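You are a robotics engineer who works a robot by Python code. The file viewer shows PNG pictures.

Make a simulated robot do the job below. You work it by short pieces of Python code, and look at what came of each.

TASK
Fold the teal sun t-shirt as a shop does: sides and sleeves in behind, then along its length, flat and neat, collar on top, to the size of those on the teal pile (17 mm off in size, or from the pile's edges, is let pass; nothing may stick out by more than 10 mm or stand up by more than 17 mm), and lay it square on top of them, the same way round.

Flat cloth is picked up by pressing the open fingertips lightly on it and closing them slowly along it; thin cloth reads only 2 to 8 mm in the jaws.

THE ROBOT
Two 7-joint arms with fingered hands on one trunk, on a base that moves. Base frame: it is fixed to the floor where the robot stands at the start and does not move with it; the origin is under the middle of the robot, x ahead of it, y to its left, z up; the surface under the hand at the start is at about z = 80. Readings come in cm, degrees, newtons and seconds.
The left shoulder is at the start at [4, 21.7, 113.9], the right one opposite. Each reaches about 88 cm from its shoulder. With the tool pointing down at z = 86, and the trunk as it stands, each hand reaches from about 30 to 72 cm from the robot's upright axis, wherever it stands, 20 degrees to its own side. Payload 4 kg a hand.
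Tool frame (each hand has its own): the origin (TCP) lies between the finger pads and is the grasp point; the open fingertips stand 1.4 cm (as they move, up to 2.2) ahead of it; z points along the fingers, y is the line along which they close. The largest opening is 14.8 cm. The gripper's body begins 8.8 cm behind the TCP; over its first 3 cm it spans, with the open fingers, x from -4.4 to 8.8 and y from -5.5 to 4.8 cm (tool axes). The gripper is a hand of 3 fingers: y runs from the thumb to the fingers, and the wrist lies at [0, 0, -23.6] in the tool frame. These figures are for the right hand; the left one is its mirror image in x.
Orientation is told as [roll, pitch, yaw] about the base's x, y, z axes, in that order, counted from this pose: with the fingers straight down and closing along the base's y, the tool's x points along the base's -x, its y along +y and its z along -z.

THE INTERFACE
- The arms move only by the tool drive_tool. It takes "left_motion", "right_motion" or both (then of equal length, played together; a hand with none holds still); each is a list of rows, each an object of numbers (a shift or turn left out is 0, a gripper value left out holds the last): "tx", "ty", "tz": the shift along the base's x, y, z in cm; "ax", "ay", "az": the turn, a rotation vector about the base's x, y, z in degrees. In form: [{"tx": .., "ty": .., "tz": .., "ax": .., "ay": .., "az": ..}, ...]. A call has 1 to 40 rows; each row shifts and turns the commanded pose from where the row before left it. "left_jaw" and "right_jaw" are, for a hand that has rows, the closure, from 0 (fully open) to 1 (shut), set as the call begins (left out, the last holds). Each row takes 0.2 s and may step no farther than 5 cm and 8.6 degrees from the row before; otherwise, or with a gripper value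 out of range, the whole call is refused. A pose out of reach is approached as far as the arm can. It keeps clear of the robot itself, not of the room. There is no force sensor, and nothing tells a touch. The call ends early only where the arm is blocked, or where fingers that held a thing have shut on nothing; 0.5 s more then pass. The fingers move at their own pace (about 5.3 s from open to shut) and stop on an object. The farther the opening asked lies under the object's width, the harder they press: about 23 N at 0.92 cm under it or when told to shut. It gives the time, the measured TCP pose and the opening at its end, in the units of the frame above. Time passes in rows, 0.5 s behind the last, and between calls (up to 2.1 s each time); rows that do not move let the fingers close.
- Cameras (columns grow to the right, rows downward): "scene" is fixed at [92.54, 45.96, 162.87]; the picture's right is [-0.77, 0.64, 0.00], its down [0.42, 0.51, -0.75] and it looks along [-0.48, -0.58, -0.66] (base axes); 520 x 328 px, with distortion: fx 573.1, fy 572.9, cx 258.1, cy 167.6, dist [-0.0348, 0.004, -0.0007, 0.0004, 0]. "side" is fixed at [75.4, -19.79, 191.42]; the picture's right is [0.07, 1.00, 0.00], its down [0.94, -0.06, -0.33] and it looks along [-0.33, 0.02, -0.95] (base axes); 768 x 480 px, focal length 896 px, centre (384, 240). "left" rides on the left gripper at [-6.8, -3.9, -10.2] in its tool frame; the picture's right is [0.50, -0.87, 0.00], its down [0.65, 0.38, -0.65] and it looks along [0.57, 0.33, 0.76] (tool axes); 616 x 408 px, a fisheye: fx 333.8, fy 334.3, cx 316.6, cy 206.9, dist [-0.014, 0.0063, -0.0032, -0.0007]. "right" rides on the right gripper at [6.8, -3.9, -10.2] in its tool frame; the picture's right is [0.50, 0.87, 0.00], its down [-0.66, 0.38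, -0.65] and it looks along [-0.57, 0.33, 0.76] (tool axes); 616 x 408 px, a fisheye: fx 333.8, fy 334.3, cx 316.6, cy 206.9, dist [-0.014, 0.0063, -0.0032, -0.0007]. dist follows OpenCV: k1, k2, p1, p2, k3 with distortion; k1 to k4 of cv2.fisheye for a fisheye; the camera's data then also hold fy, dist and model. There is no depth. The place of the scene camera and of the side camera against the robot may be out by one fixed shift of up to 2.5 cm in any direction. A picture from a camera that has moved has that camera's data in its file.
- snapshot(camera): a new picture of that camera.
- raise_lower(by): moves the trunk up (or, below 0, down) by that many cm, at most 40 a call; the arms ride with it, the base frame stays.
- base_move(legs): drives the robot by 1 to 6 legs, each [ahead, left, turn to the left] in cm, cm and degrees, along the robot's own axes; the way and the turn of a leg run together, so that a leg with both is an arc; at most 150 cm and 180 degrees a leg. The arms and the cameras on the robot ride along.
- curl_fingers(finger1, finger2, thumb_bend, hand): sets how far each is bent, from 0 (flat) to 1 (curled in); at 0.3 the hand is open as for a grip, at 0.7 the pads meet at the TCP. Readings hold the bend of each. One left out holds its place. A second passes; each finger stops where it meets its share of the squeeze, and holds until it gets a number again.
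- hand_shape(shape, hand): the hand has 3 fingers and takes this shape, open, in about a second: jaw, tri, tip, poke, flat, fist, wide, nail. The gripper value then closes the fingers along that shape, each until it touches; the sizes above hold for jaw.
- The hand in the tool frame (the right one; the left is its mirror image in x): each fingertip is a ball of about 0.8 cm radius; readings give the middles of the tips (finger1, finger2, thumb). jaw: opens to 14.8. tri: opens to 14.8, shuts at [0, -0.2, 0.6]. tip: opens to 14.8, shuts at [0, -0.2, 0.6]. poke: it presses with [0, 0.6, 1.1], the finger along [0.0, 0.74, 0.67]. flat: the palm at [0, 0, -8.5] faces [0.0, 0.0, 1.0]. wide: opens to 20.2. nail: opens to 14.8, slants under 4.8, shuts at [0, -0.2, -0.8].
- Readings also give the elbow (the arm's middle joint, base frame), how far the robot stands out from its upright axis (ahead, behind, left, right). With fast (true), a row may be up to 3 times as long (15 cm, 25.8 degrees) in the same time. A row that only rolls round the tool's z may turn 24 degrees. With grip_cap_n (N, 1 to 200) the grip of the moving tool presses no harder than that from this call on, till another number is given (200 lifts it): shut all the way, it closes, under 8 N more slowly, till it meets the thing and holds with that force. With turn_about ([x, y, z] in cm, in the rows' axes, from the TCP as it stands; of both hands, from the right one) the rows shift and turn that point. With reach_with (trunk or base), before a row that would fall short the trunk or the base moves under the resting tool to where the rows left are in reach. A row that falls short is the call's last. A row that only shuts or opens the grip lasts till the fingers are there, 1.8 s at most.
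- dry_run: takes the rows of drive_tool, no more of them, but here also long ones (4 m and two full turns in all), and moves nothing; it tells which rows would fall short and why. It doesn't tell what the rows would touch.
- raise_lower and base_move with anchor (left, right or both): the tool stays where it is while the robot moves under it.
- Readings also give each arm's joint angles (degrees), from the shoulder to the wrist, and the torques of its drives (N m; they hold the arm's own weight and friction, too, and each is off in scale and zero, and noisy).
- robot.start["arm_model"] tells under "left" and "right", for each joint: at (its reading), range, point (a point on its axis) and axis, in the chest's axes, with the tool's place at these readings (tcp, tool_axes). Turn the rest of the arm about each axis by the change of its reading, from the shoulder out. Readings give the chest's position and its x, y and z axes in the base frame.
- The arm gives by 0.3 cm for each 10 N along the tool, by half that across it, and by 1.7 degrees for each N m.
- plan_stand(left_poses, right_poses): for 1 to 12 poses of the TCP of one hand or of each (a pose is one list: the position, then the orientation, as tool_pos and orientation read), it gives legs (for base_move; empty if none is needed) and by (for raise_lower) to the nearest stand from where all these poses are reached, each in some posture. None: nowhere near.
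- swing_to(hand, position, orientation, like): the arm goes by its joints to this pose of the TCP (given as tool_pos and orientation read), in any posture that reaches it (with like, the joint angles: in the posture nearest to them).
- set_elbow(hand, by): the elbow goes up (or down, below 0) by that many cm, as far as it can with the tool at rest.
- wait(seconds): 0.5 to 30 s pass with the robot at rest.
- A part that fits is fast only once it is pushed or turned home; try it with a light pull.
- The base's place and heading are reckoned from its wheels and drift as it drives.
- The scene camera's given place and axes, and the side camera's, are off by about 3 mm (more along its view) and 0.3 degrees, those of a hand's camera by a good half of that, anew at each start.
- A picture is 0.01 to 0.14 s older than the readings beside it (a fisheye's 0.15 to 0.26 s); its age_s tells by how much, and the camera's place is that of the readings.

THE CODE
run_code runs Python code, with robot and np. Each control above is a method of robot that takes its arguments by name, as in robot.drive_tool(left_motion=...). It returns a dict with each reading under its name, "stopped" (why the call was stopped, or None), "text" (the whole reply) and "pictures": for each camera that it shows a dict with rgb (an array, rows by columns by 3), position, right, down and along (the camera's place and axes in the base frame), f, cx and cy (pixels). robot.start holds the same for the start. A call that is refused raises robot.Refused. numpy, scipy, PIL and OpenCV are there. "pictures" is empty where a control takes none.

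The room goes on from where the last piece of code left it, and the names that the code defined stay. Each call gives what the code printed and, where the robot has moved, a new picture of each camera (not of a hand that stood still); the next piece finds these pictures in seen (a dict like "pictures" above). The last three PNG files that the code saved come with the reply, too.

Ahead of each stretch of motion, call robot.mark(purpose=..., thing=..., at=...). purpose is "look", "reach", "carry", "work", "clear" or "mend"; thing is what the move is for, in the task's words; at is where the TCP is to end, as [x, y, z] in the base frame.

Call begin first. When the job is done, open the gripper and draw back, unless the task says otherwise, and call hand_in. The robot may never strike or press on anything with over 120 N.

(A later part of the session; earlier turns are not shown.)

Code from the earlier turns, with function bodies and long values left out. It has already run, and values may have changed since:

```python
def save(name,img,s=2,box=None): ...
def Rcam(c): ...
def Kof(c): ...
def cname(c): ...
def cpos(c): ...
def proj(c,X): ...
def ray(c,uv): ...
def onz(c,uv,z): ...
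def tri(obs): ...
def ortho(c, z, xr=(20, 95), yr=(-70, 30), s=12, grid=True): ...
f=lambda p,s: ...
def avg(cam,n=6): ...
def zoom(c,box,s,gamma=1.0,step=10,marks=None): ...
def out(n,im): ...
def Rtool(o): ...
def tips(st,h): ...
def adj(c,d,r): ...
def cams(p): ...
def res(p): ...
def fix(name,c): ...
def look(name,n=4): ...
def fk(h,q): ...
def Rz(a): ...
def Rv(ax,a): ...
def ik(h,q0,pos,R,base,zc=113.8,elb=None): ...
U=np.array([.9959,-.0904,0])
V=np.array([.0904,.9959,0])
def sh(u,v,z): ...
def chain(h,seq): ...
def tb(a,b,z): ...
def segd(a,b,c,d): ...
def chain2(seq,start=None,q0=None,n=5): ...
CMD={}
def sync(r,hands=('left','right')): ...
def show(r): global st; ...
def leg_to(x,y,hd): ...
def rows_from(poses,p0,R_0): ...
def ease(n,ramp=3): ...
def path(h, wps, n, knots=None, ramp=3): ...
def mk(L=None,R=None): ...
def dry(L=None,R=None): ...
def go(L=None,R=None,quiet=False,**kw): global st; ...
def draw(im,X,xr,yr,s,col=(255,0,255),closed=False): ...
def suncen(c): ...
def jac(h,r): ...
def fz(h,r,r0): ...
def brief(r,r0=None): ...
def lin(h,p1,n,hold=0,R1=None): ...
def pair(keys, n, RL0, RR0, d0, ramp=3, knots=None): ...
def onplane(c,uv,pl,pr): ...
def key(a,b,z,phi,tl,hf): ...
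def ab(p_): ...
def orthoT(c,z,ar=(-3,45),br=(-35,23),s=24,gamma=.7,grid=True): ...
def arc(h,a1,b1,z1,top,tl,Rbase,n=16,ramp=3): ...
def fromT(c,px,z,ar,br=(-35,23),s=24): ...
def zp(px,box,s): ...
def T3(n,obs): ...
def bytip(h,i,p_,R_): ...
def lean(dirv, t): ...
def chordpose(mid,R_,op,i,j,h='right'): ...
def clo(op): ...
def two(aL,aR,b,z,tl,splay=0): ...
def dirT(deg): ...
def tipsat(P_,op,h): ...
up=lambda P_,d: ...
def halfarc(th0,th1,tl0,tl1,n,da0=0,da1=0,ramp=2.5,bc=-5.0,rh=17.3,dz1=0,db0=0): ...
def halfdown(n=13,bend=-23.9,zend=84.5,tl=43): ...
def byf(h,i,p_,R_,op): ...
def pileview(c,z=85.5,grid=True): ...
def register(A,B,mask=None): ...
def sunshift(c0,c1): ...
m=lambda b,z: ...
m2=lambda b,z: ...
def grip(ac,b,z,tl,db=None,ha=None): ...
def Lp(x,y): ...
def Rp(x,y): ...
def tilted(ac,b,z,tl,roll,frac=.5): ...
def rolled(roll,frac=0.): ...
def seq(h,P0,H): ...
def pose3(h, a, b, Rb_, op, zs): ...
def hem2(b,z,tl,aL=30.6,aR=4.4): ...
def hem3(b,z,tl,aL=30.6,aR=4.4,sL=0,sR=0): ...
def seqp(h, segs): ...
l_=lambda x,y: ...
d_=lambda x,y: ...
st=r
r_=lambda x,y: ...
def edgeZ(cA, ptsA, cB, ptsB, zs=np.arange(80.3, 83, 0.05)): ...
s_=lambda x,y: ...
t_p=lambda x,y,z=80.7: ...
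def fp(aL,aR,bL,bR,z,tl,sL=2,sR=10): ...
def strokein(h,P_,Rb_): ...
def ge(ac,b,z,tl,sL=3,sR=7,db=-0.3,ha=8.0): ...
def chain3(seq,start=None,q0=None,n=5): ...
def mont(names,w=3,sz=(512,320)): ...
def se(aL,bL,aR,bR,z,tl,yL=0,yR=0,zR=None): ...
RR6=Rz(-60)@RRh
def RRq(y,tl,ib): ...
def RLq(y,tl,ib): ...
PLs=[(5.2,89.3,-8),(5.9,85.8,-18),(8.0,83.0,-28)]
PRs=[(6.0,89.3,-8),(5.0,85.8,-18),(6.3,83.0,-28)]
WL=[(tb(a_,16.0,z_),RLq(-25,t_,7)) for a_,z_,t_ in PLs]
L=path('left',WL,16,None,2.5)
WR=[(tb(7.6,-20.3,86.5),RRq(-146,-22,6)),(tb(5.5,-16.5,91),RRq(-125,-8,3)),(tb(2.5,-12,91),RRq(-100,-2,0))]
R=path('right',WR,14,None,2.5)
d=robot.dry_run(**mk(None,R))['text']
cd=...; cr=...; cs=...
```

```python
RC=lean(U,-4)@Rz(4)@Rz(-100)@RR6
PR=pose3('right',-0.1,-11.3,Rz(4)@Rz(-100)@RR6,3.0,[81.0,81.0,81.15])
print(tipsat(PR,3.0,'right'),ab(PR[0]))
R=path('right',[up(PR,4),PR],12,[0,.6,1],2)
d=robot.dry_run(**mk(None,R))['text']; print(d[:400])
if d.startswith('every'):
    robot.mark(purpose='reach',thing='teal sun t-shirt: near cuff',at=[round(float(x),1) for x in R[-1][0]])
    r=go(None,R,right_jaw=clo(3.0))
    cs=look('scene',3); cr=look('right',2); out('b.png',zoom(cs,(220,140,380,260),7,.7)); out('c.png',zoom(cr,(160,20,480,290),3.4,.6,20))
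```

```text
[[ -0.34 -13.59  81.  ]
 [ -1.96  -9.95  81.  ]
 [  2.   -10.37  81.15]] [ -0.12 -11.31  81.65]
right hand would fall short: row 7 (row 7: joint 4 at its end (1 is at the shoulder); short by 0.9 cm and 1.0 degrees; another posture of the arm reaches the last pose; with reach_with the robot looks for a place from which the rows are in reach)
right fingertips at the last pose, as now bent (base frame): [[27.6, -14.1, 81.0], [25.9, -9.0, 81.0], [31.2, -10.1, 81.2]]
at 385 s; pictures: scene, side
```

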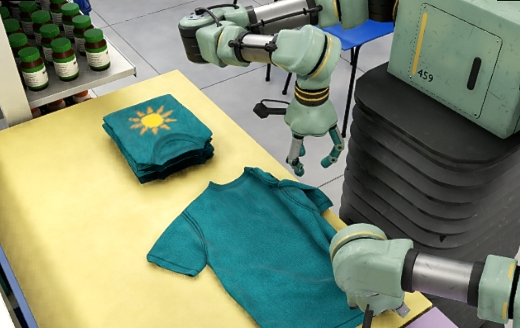

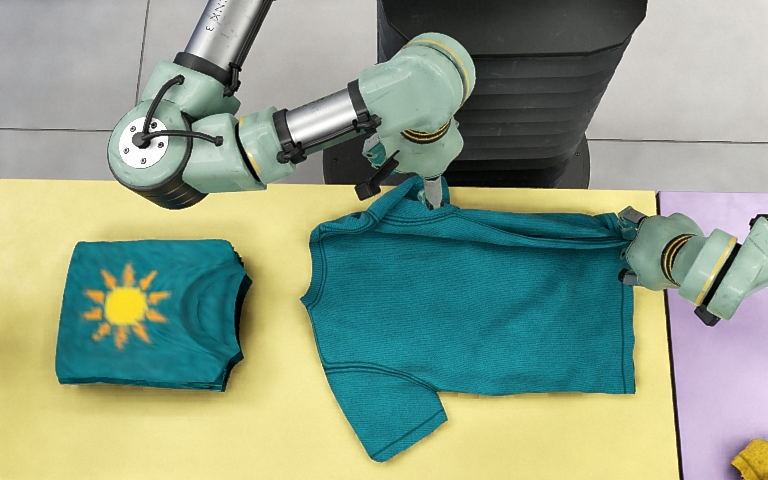

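```python
for zs in ([81.15,81.4,81.05],[81.1,81.5,81.05],[81.25,81.6,81.05]):
    PR=pose3('right',-0.1,-11.3,Rz(4)@Rz(-100)@RR6,3.0,zs)
    R=path('right',[up(PR,4),PR],12,[0,.6,1],2)
    d=robot.dry_run(**mk(None,R))['text']; print(zs,PR[1][:,2].round(2),d[:200])
    if d.startswith('every'): break
if d.startswith('every'):
    robot.mark(purpose='reach',thing='teal sun t-shirt: near cuff',at=[round(float(x),1) for x in R[-1][0]])
    r=go(None,R,right_jaw=clo(3.0))
    cs=look('scene',3); cr=look('right',2); out('b.png',zoom(cs,(220,140,380,260),7,.7)); out('c.png',zoom(cr,(160,20,480,290),3.4,.6,20))
```

```text
[81.15, 81.4, 81.05] [-0.08  0.04 -1.  ] every row is in reach
right fingertips at the last pose, as now bent (base frame): [[27.6, -14.1, 81.1], [25.9, -9.0, 81.4], [31.2, -10.1, 81.0]]
t 387.8 stopped None base [-0.19, 1.08, -2.6] chest z 114.37
  left [38.72, 15.54, 82.99] [23.3, 17.3, 65.1] cmd [38.76 15.21 83.  ] open 1.65 bend [0.72, 0.72, 0.66]
    q [83.8, 37.5, -100.5, 100.7, -101.5, 102.1, 2.3] tq [9.7, -0.18, 10.48, 0.39, 0.56, 0.25, -0.2] elb [36.2, 41.1, 110.6]
    tips [[-0.47, 0.38, 0.08], [0.62, 0.38, 0.1], [-0.09, -1.03, 0.31]] z [82.92 83.23 82.3 ]
  right [28.27, -11.03, 81.87] [3.7, -3.4, 108.5] cmd [ 28.28 -11.27  81.8 ] open 3.02 bend [0.62, 0.62, 0.62]
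    q [63.7, 33.0, -81.0, 138.4, -148.1, 123.7, 38.1] tq [11.72, 2.1, 4.65, 2.18, 0.09, 0.0, -0.24] elb [31.2, -39.3, 100.6]
    tips [[1.97, 1.1, 0.65], [-1.94, 1.09, 0.56], [0.01, -2.21, 0.59]] z [81.18 81.5  81.14]
at 388 s; pictures: scene, right, side, b.png, c.png
```

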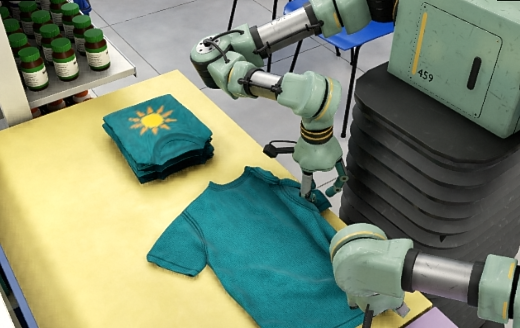

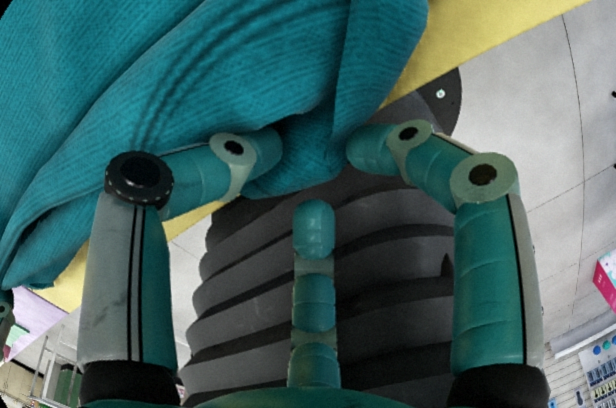

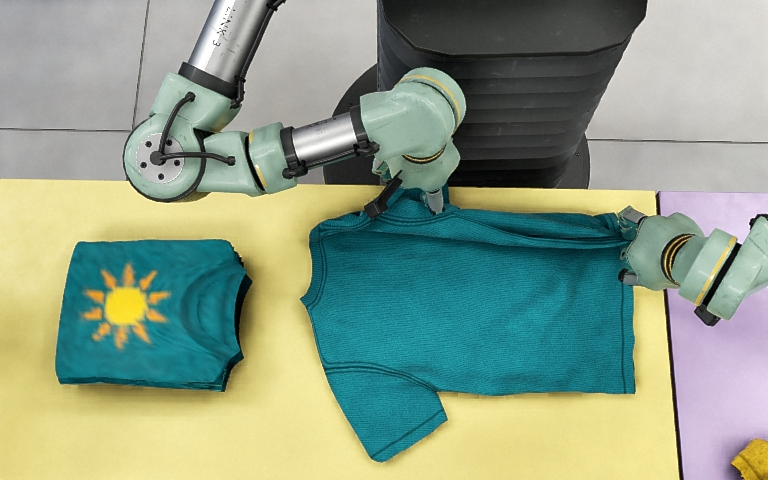

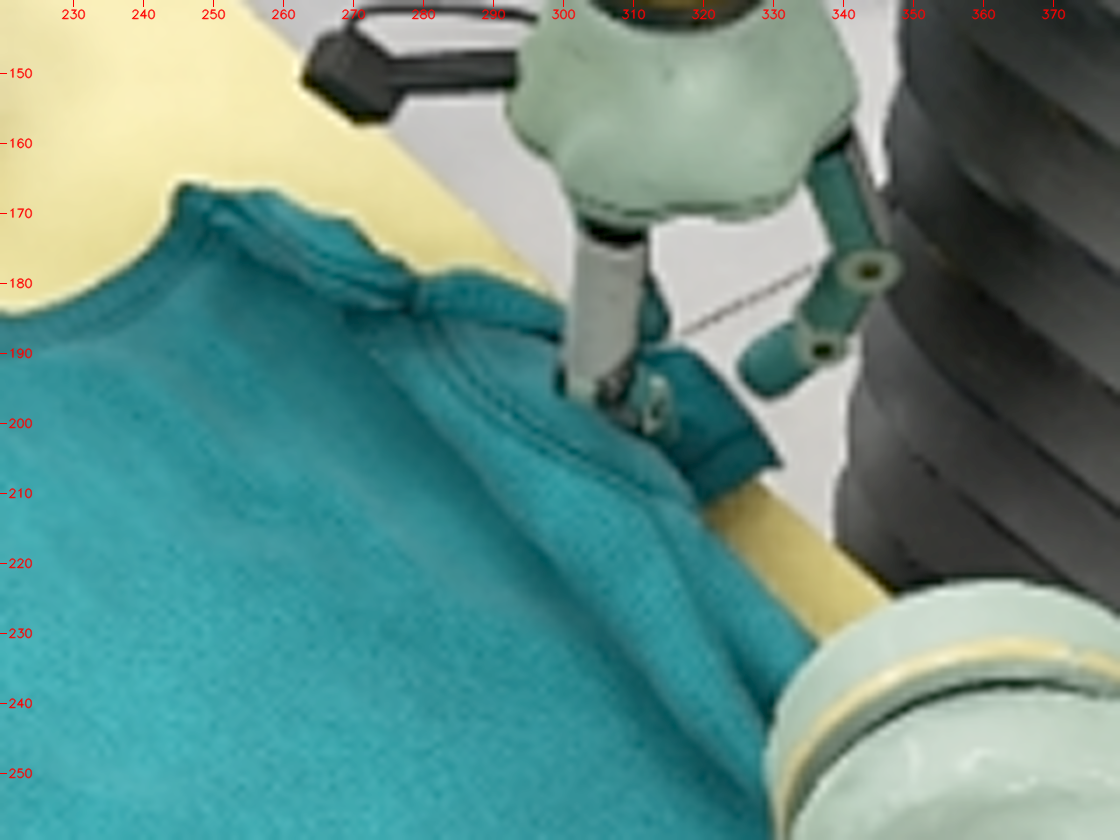

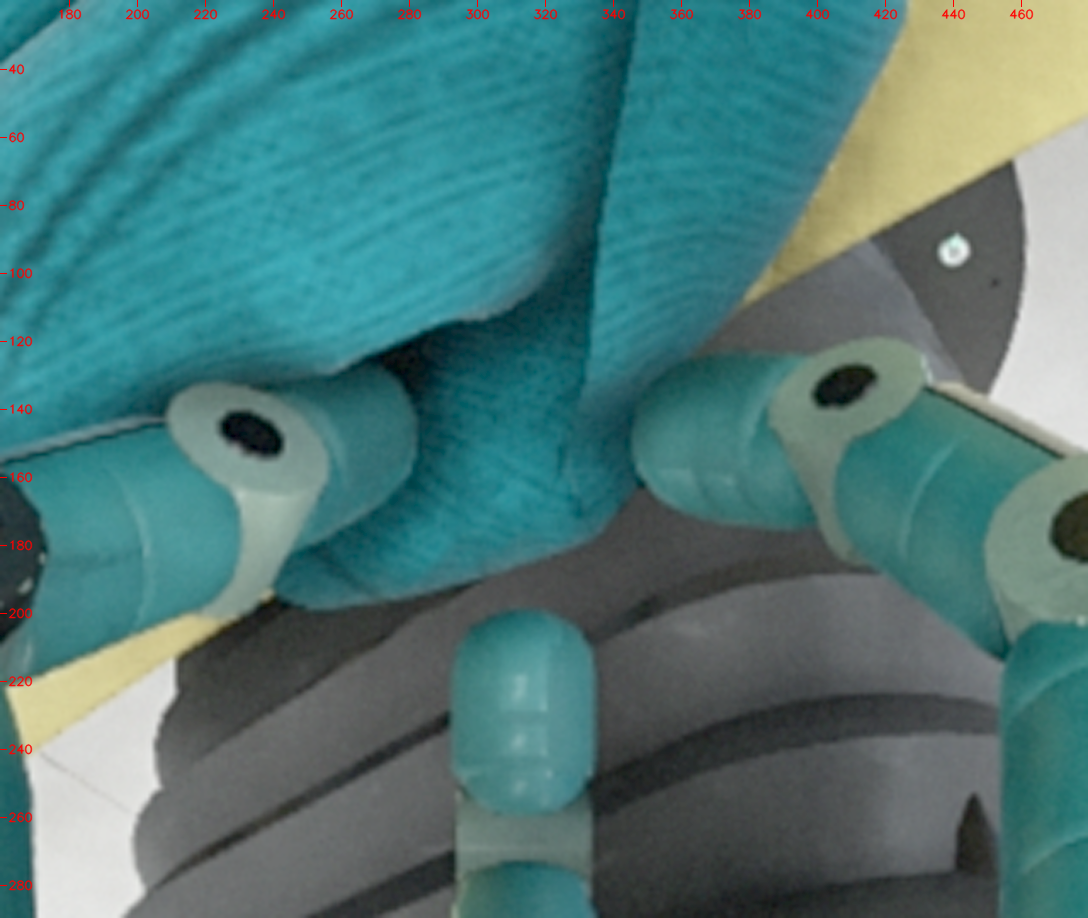

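```python
R=lin('right',PR[0]+0.7*U-0.4*V+[0,0,-.17],4,5)
r=go(None,R,quiet=True,right_jaw=1); print(r['right_fingertips'],r['right_opening'],tips(r,'right')[:,2])
R=path('right',[(tb(0.2,-12.3,86.5),lean(U,-5)@PR[1])],8,None,2)
d=robot.dry_run(**mk(None,R))['text']; print(d[:200])
robot.mark(purpose='work',thing='teal sun t-shirt: fold the near sleeve in behind',at=[round(float(x),1) for x in tb(14,-17,83)])
r=go(None,R,quiet=True); print(r['right_fingertips'],r['right_opening'])
cs=look('scene',3); cr=look('right',2); out('b.png',zoom(cs,(220,140,380,260),7,.7)); out('c.png',zoom(cr,(160,20,480,290),3.4,.6,20))
```

```text
[[0.7, 0.58, 0.65], [-0.7, 0.55, 0.71], [0.0, -0.8, 0.66]] 0.0 [81.2  81.22 81.14]
every row is in reach
right fingertips at the last pose, as now bent (base frame): [[28.0, -12.9, 85.8], [27.6, -11.6, 85.9], [29.1, -11.8, 85.7]]
[[0.7, 0.58, 0.65], [-0.67, 0.65, 0.71], [0.0, -0.8, 0.66]] 0.0
at 392 s; pictures: scene, right, side, b.png, c.png
```

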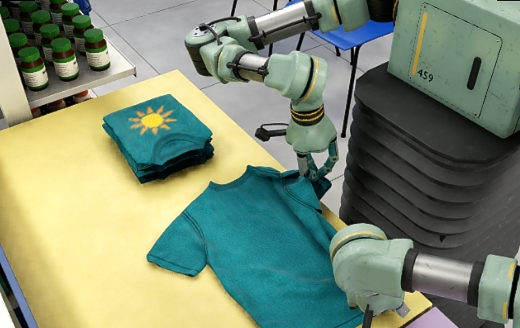

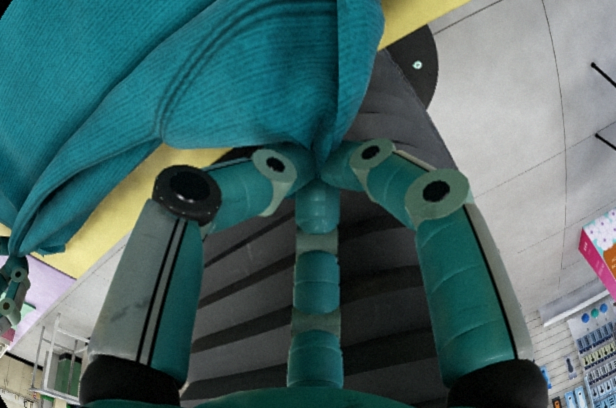

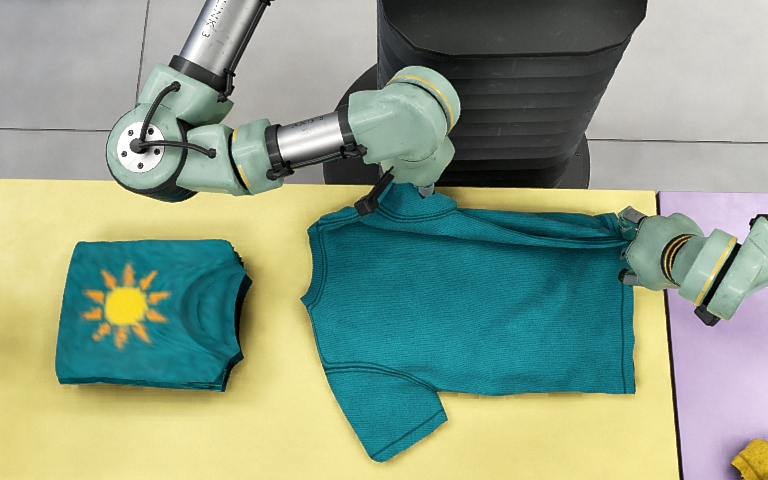

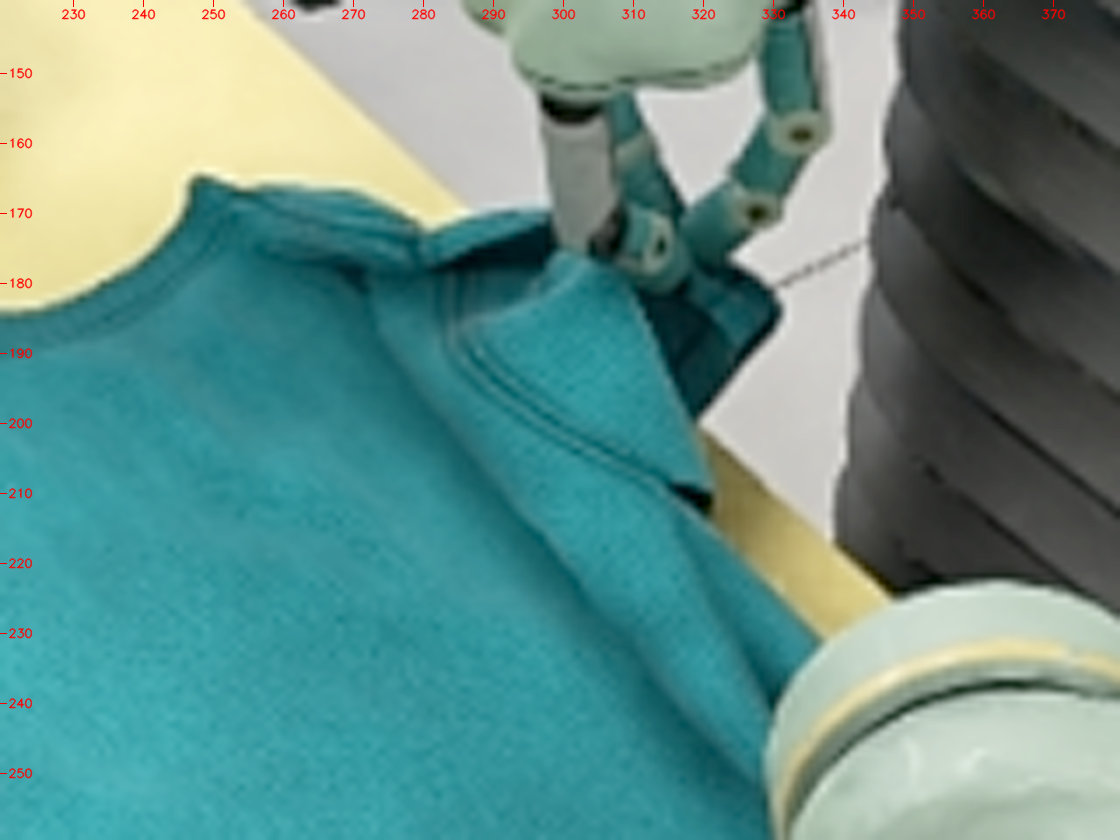

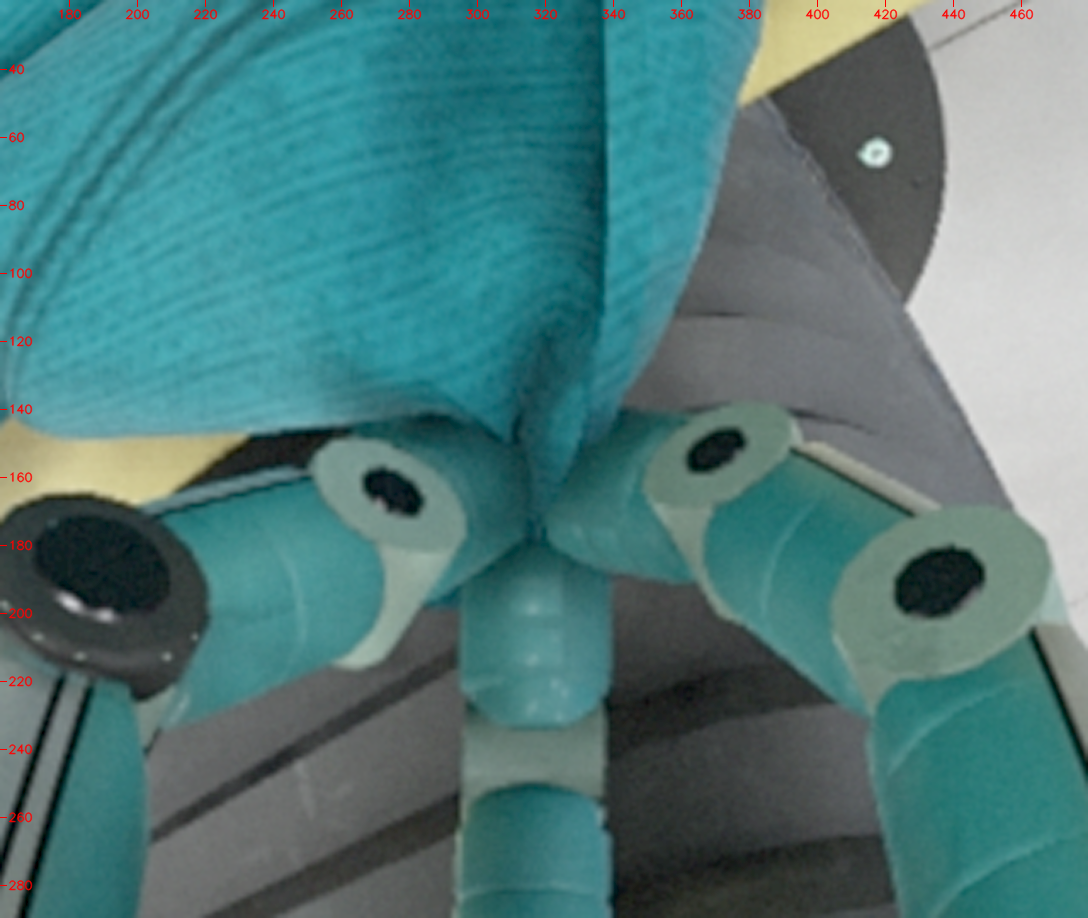

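```python
RCb=Rz(4)@Rz(-100)@RR6
def RCq(y,tl,ib=0): return lean(U,tl)@lean(V,ib)@Rz(y)@RCb
WR=[(tb(-0.5,-14,91.5),RCq(-15,-10)),(tb(0,-16,96),RCq(-35,-10))]
WL=[(tb(5.3,16,86),RLq(-25,-17,7)),(tb(2.5,16.1,88.5),RLq(-25,-8,7))]
L=path('left',WL,14,None,2.5); R=path('right',WR,14,None,2.5)
d=robot.dry_run(**mk(L,R))['text']; print(d[:300])
if d.startswith('every'):
    r=go(L,R,quiet=True); brief(r)
    cd=look('side',4); cs=look('scene',3); out('a.png',orthoT(cd,80.8,(-5,39),(-32,23),21)); out('b.png',zoom(cs,(180,100,460,328),4,.7))
```

```text
every row is in reach
left fingertips at the last pose, as now bent (base frame): [[33.2, 16.7, 88.3], [32.7, 15.7, 88.5], [34.2, 15.5, 88.1]]
right fingertips at the last pose, as now bent (base frame): [[27.0, -16.3, 95.4], [27.4, -14.9, 95.4], [28.6, -16.0, 95.2]]
  left [33.3, 16.14, 88.53] cmd z 88.50 [4.3, 9.9, 60.6] open 1.65 tipz [0.07 0.1  0.31] F 
  right [27.9, -15.7, 95.98] cmd z 96.00 [9.9, 2.1, 74.0] open 0.0 tipz [0.74 0.71 0.66] F
at 396 s; pictures: scene, right, left, side, a.png, b.png
```

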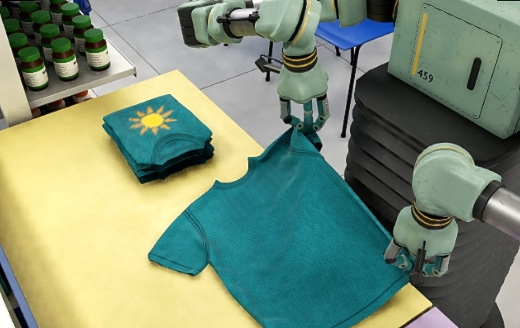

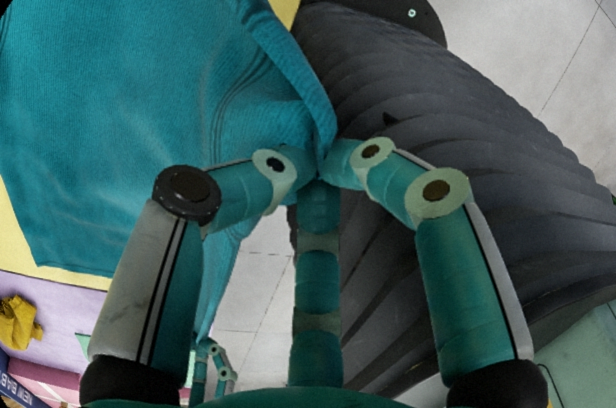

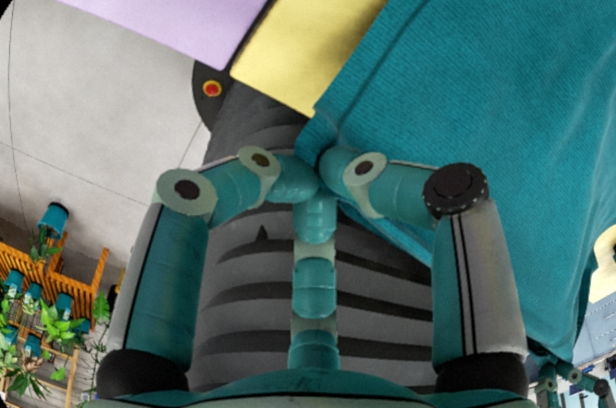

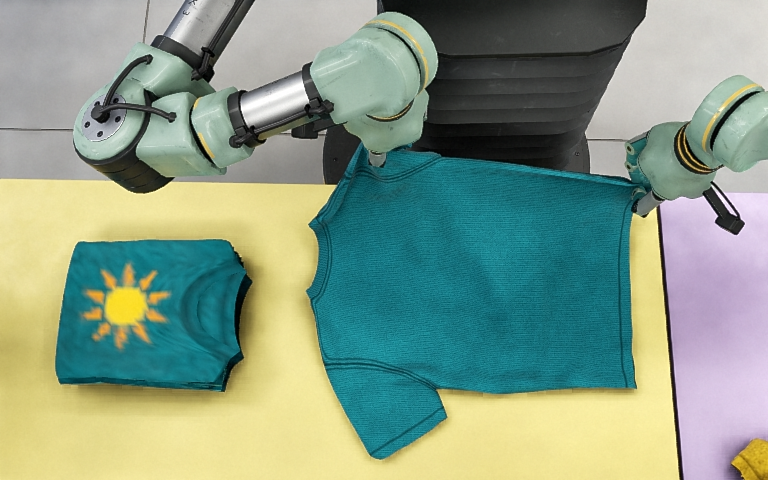

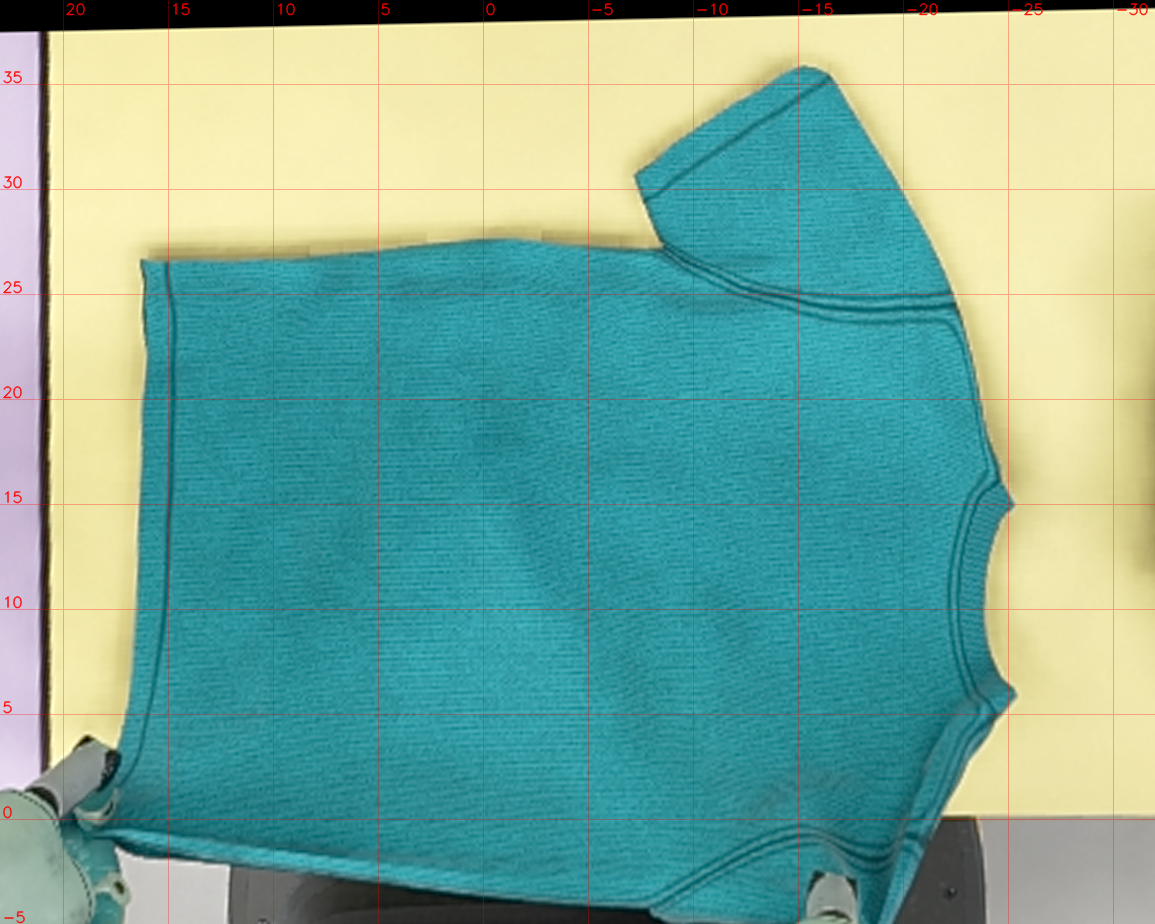

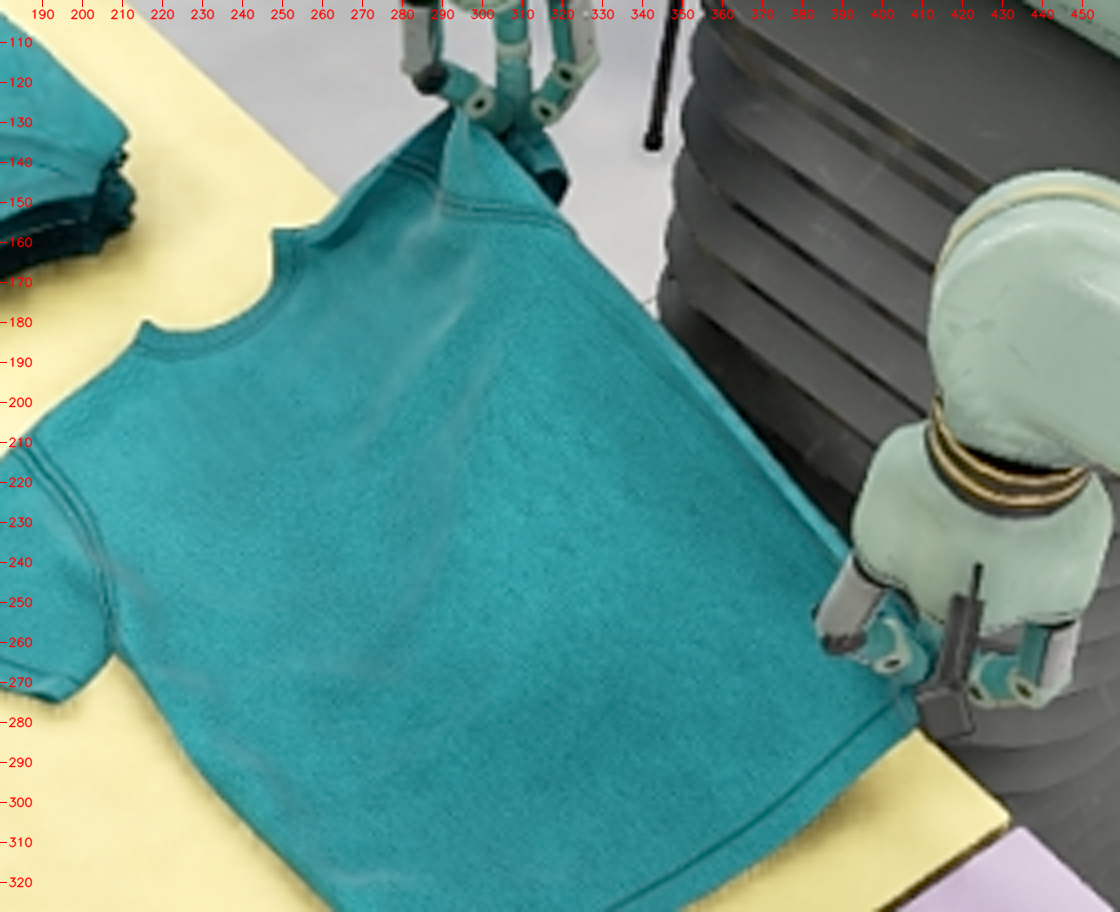

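```python
T3('armpit',[(cs,(321,155)),(cd,(439,158))]); T3('sh tip',[(cs,(277,141)),(cd,(348,180))]); T3('neck n',[(cs,(248,157.5)),(cd,(308,223))]); T3('neck f',[(cs,(216,180.5)),(cd,(307,292))])
WR=[(tb(0.6,-16.1,92.2),RCq(-45,-10)),(tb(5,-16.2,90.3),RCq(-58,-15)),(tb(9.5,-16.3,87.8),RCq(-70,-21,3)),(tb(12.5,-16.3,83.4),RCq(-80,-27,6))]
WL=[(tb(1.3,16.1,86.8),RLq(-25,-9,7)),(tb(2.9,16.1,86),RLq(-25,-15,7)),(tb(4.6,16.1,84.8),RLq(-25,-21,7)),(tb(5.8,16.1,82.9),RLq(-25,-27,7))]
L=path('left',WL,22,None,2.5); R=path('right',WR,22,None,2.5)
d=robot.dry_run(**mk(L,R))['text']; print(d[:300])
if d.startswith('every'):
    robot.mark(purpose='work',thing='teal sun t-shirt: fold the near side and sleeve in behind',at=[round(float(x),1) for x in R[-1][0]])
    r=go(L,R,quiet=True); brief(r)
    cd=look('side',4); cs=look('scene',3); out('a.png',orthoT(cd,81,(-5,39),(-32,23),21)); out('b.png',zoom(cs,(180,100,460,328),4,.7))
```

```text
armpit [ 1.67 -8.91 93.58] [0.08, 0.08]
sh tip [  3.63 -19.89  90.58] [0.04, 0.04]
neck n [  7.11 -25.12  84.27] [0.12, 0.12]
neck f [ 15.41 -24.97  82.04] [0.08, 0.08]
every row is in reach
left fingertips at the last pose, as now bent (base frame): [[36.4, 16.4, 82.8], [36.1, 15.4, 83.1], [37.3, 15.2, 82.2]]
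right fingertips at the last pose, as now bent (base frame): [[39.2, -17.0, 83.2], [40.4, -16.3, 82.7], [40.3, -17.8, 82.5]]
  left [36.6, 15.75, 82.94] cmd z 82.90 [22.3, 17.2, 64.8] open 1.62 tipz [0.1  0.1  0.31] F 
  right [40.26, -17.1, 83.46] cmd z 83.40 [20.5, 19.2, 31.0] open 0.0 tipz [0.74 0.71 0.59] F
at 402 s; pictures: scene, right, left, side, a.png, b.png
```

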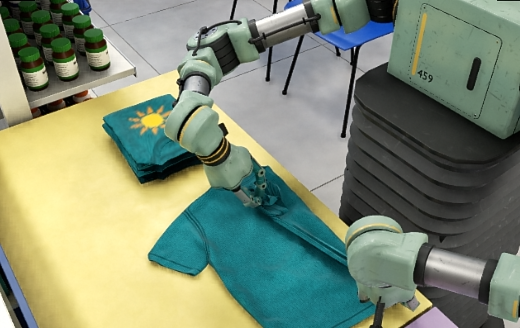

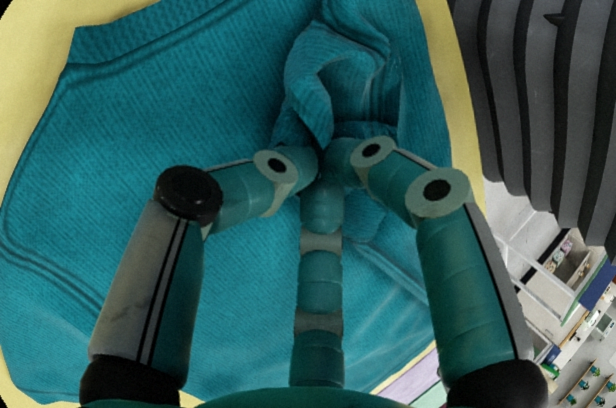

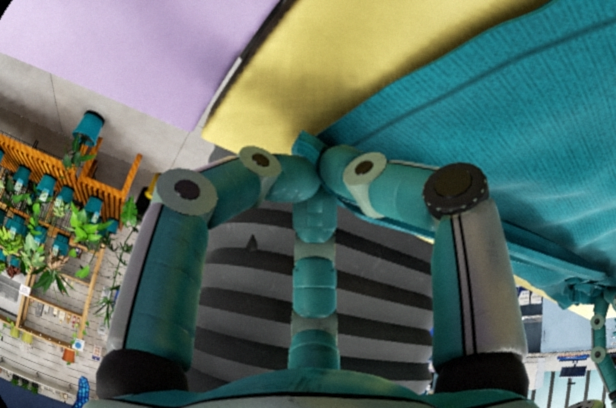

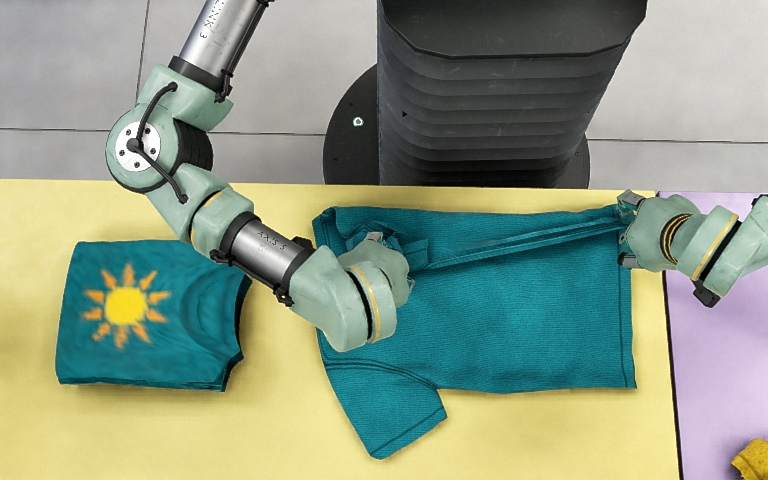

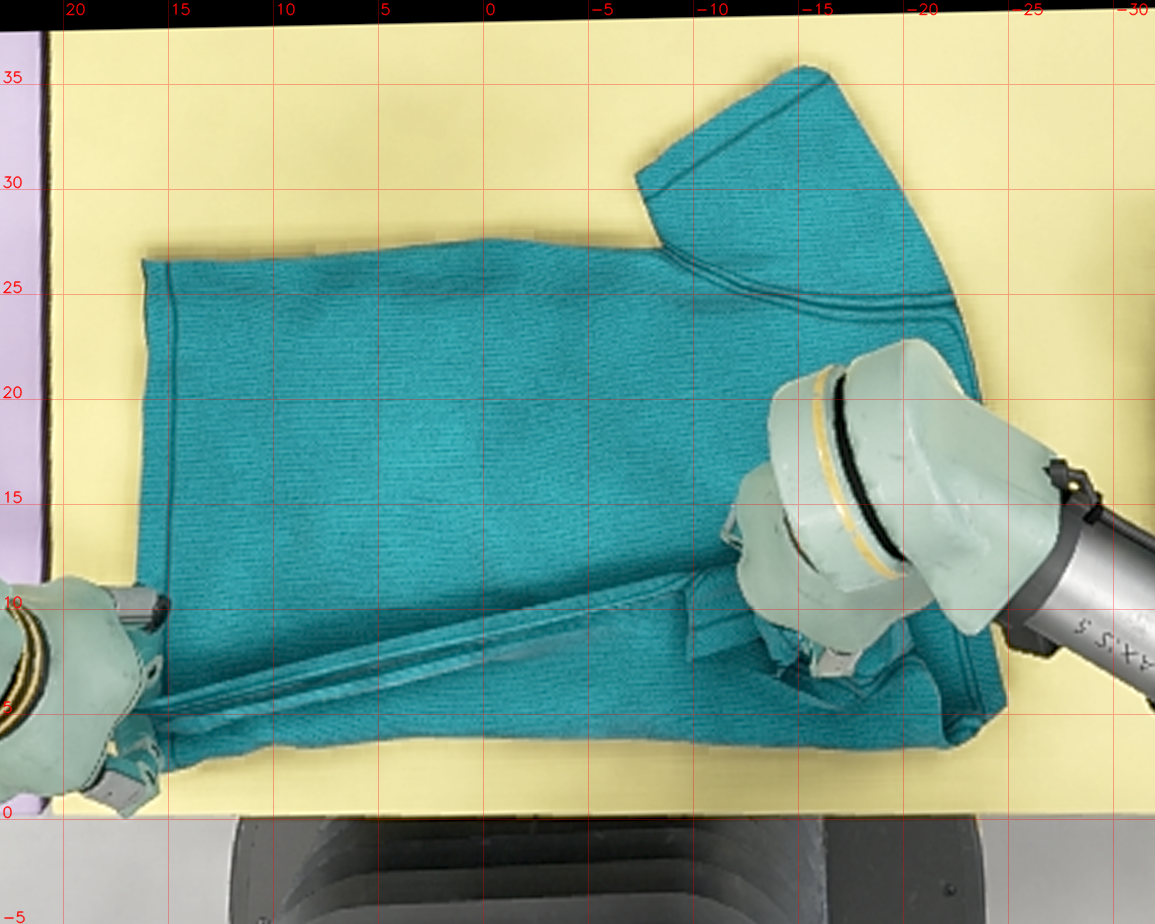

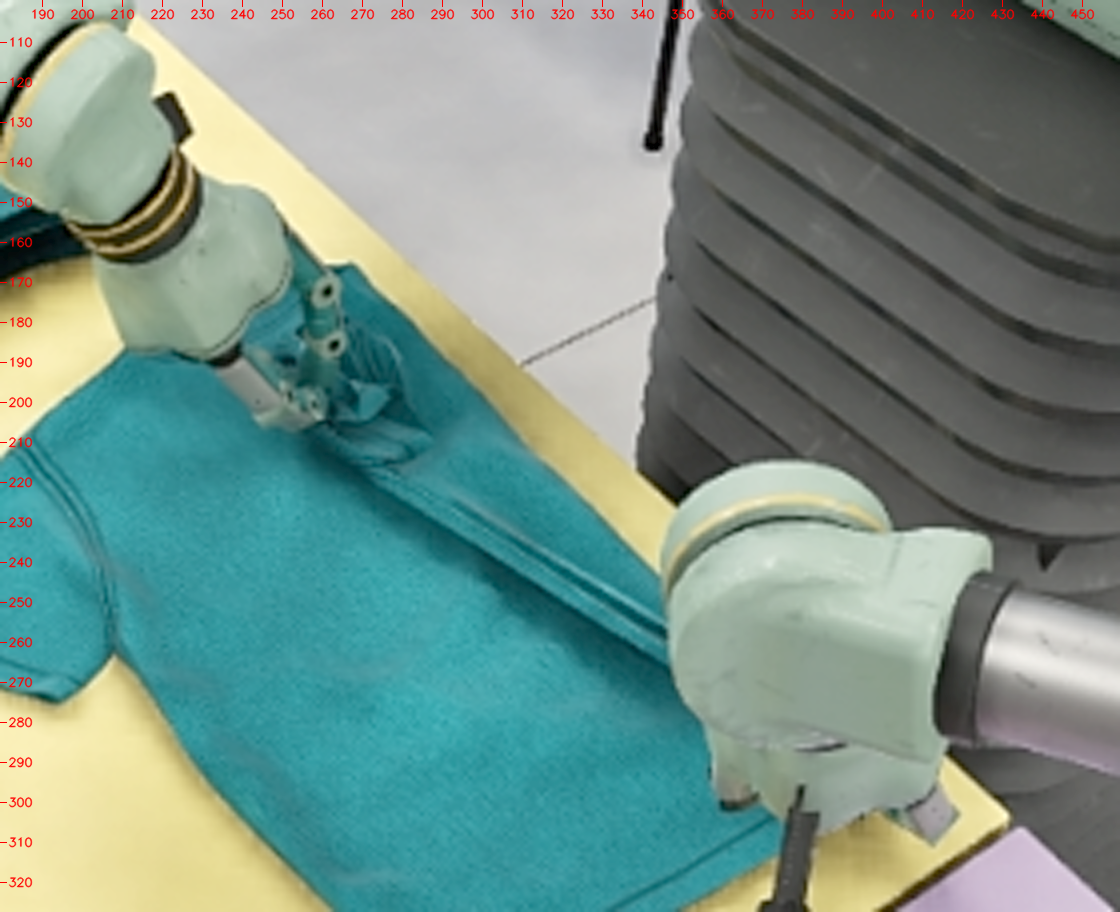

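```python
R=path('right',[(tb(11.5,-15.8,83.2),CMD['right'][1])],3,None,1); R+= [R[-1]]*5
robot.mark(purpose='mend',thing='teal sun t-shirt: regrip the near sleeve at its cuff',at=[round(float(x),1) for x in tb(12,-16,90)])
r=go(None,R,quiet=True,right_jaw=clo(4.2))
WR=[(tb(13,-16.3,86.5),RCq(-76,-22,5)),(tb(13,-18,91),RCq(-50,-8,8))]
R=path('right',WR,10,None,2.5)
r=go(None,R,quiet=True); brief(r)
cd=look('side',4); cs=look('scene',3); cr=look('right',2); out('a.png',zoom(cd,(290,180,480,330),6,.7)); out('b.png',zoom(cs,(210,140,330,250),9,.7)); out('c.png',zoom(cr,(60,0,560,330),2.3,.7,20))
```

```text
left [36.58, 15.79, 82.94] cmd z 82.90 [22.4, 17.1, 64.9] open 1.62 tipz [0.1  0.1  0.31] F 
  right [40.68, -18.96, 90.94] cmd z 91.00 [10.7, -3.4, 57.8] open 4.26 tipz [0.64 0.63 0.61] F
at 408 s; pictures: scene, right, side, a.png, b.png, c.png
```

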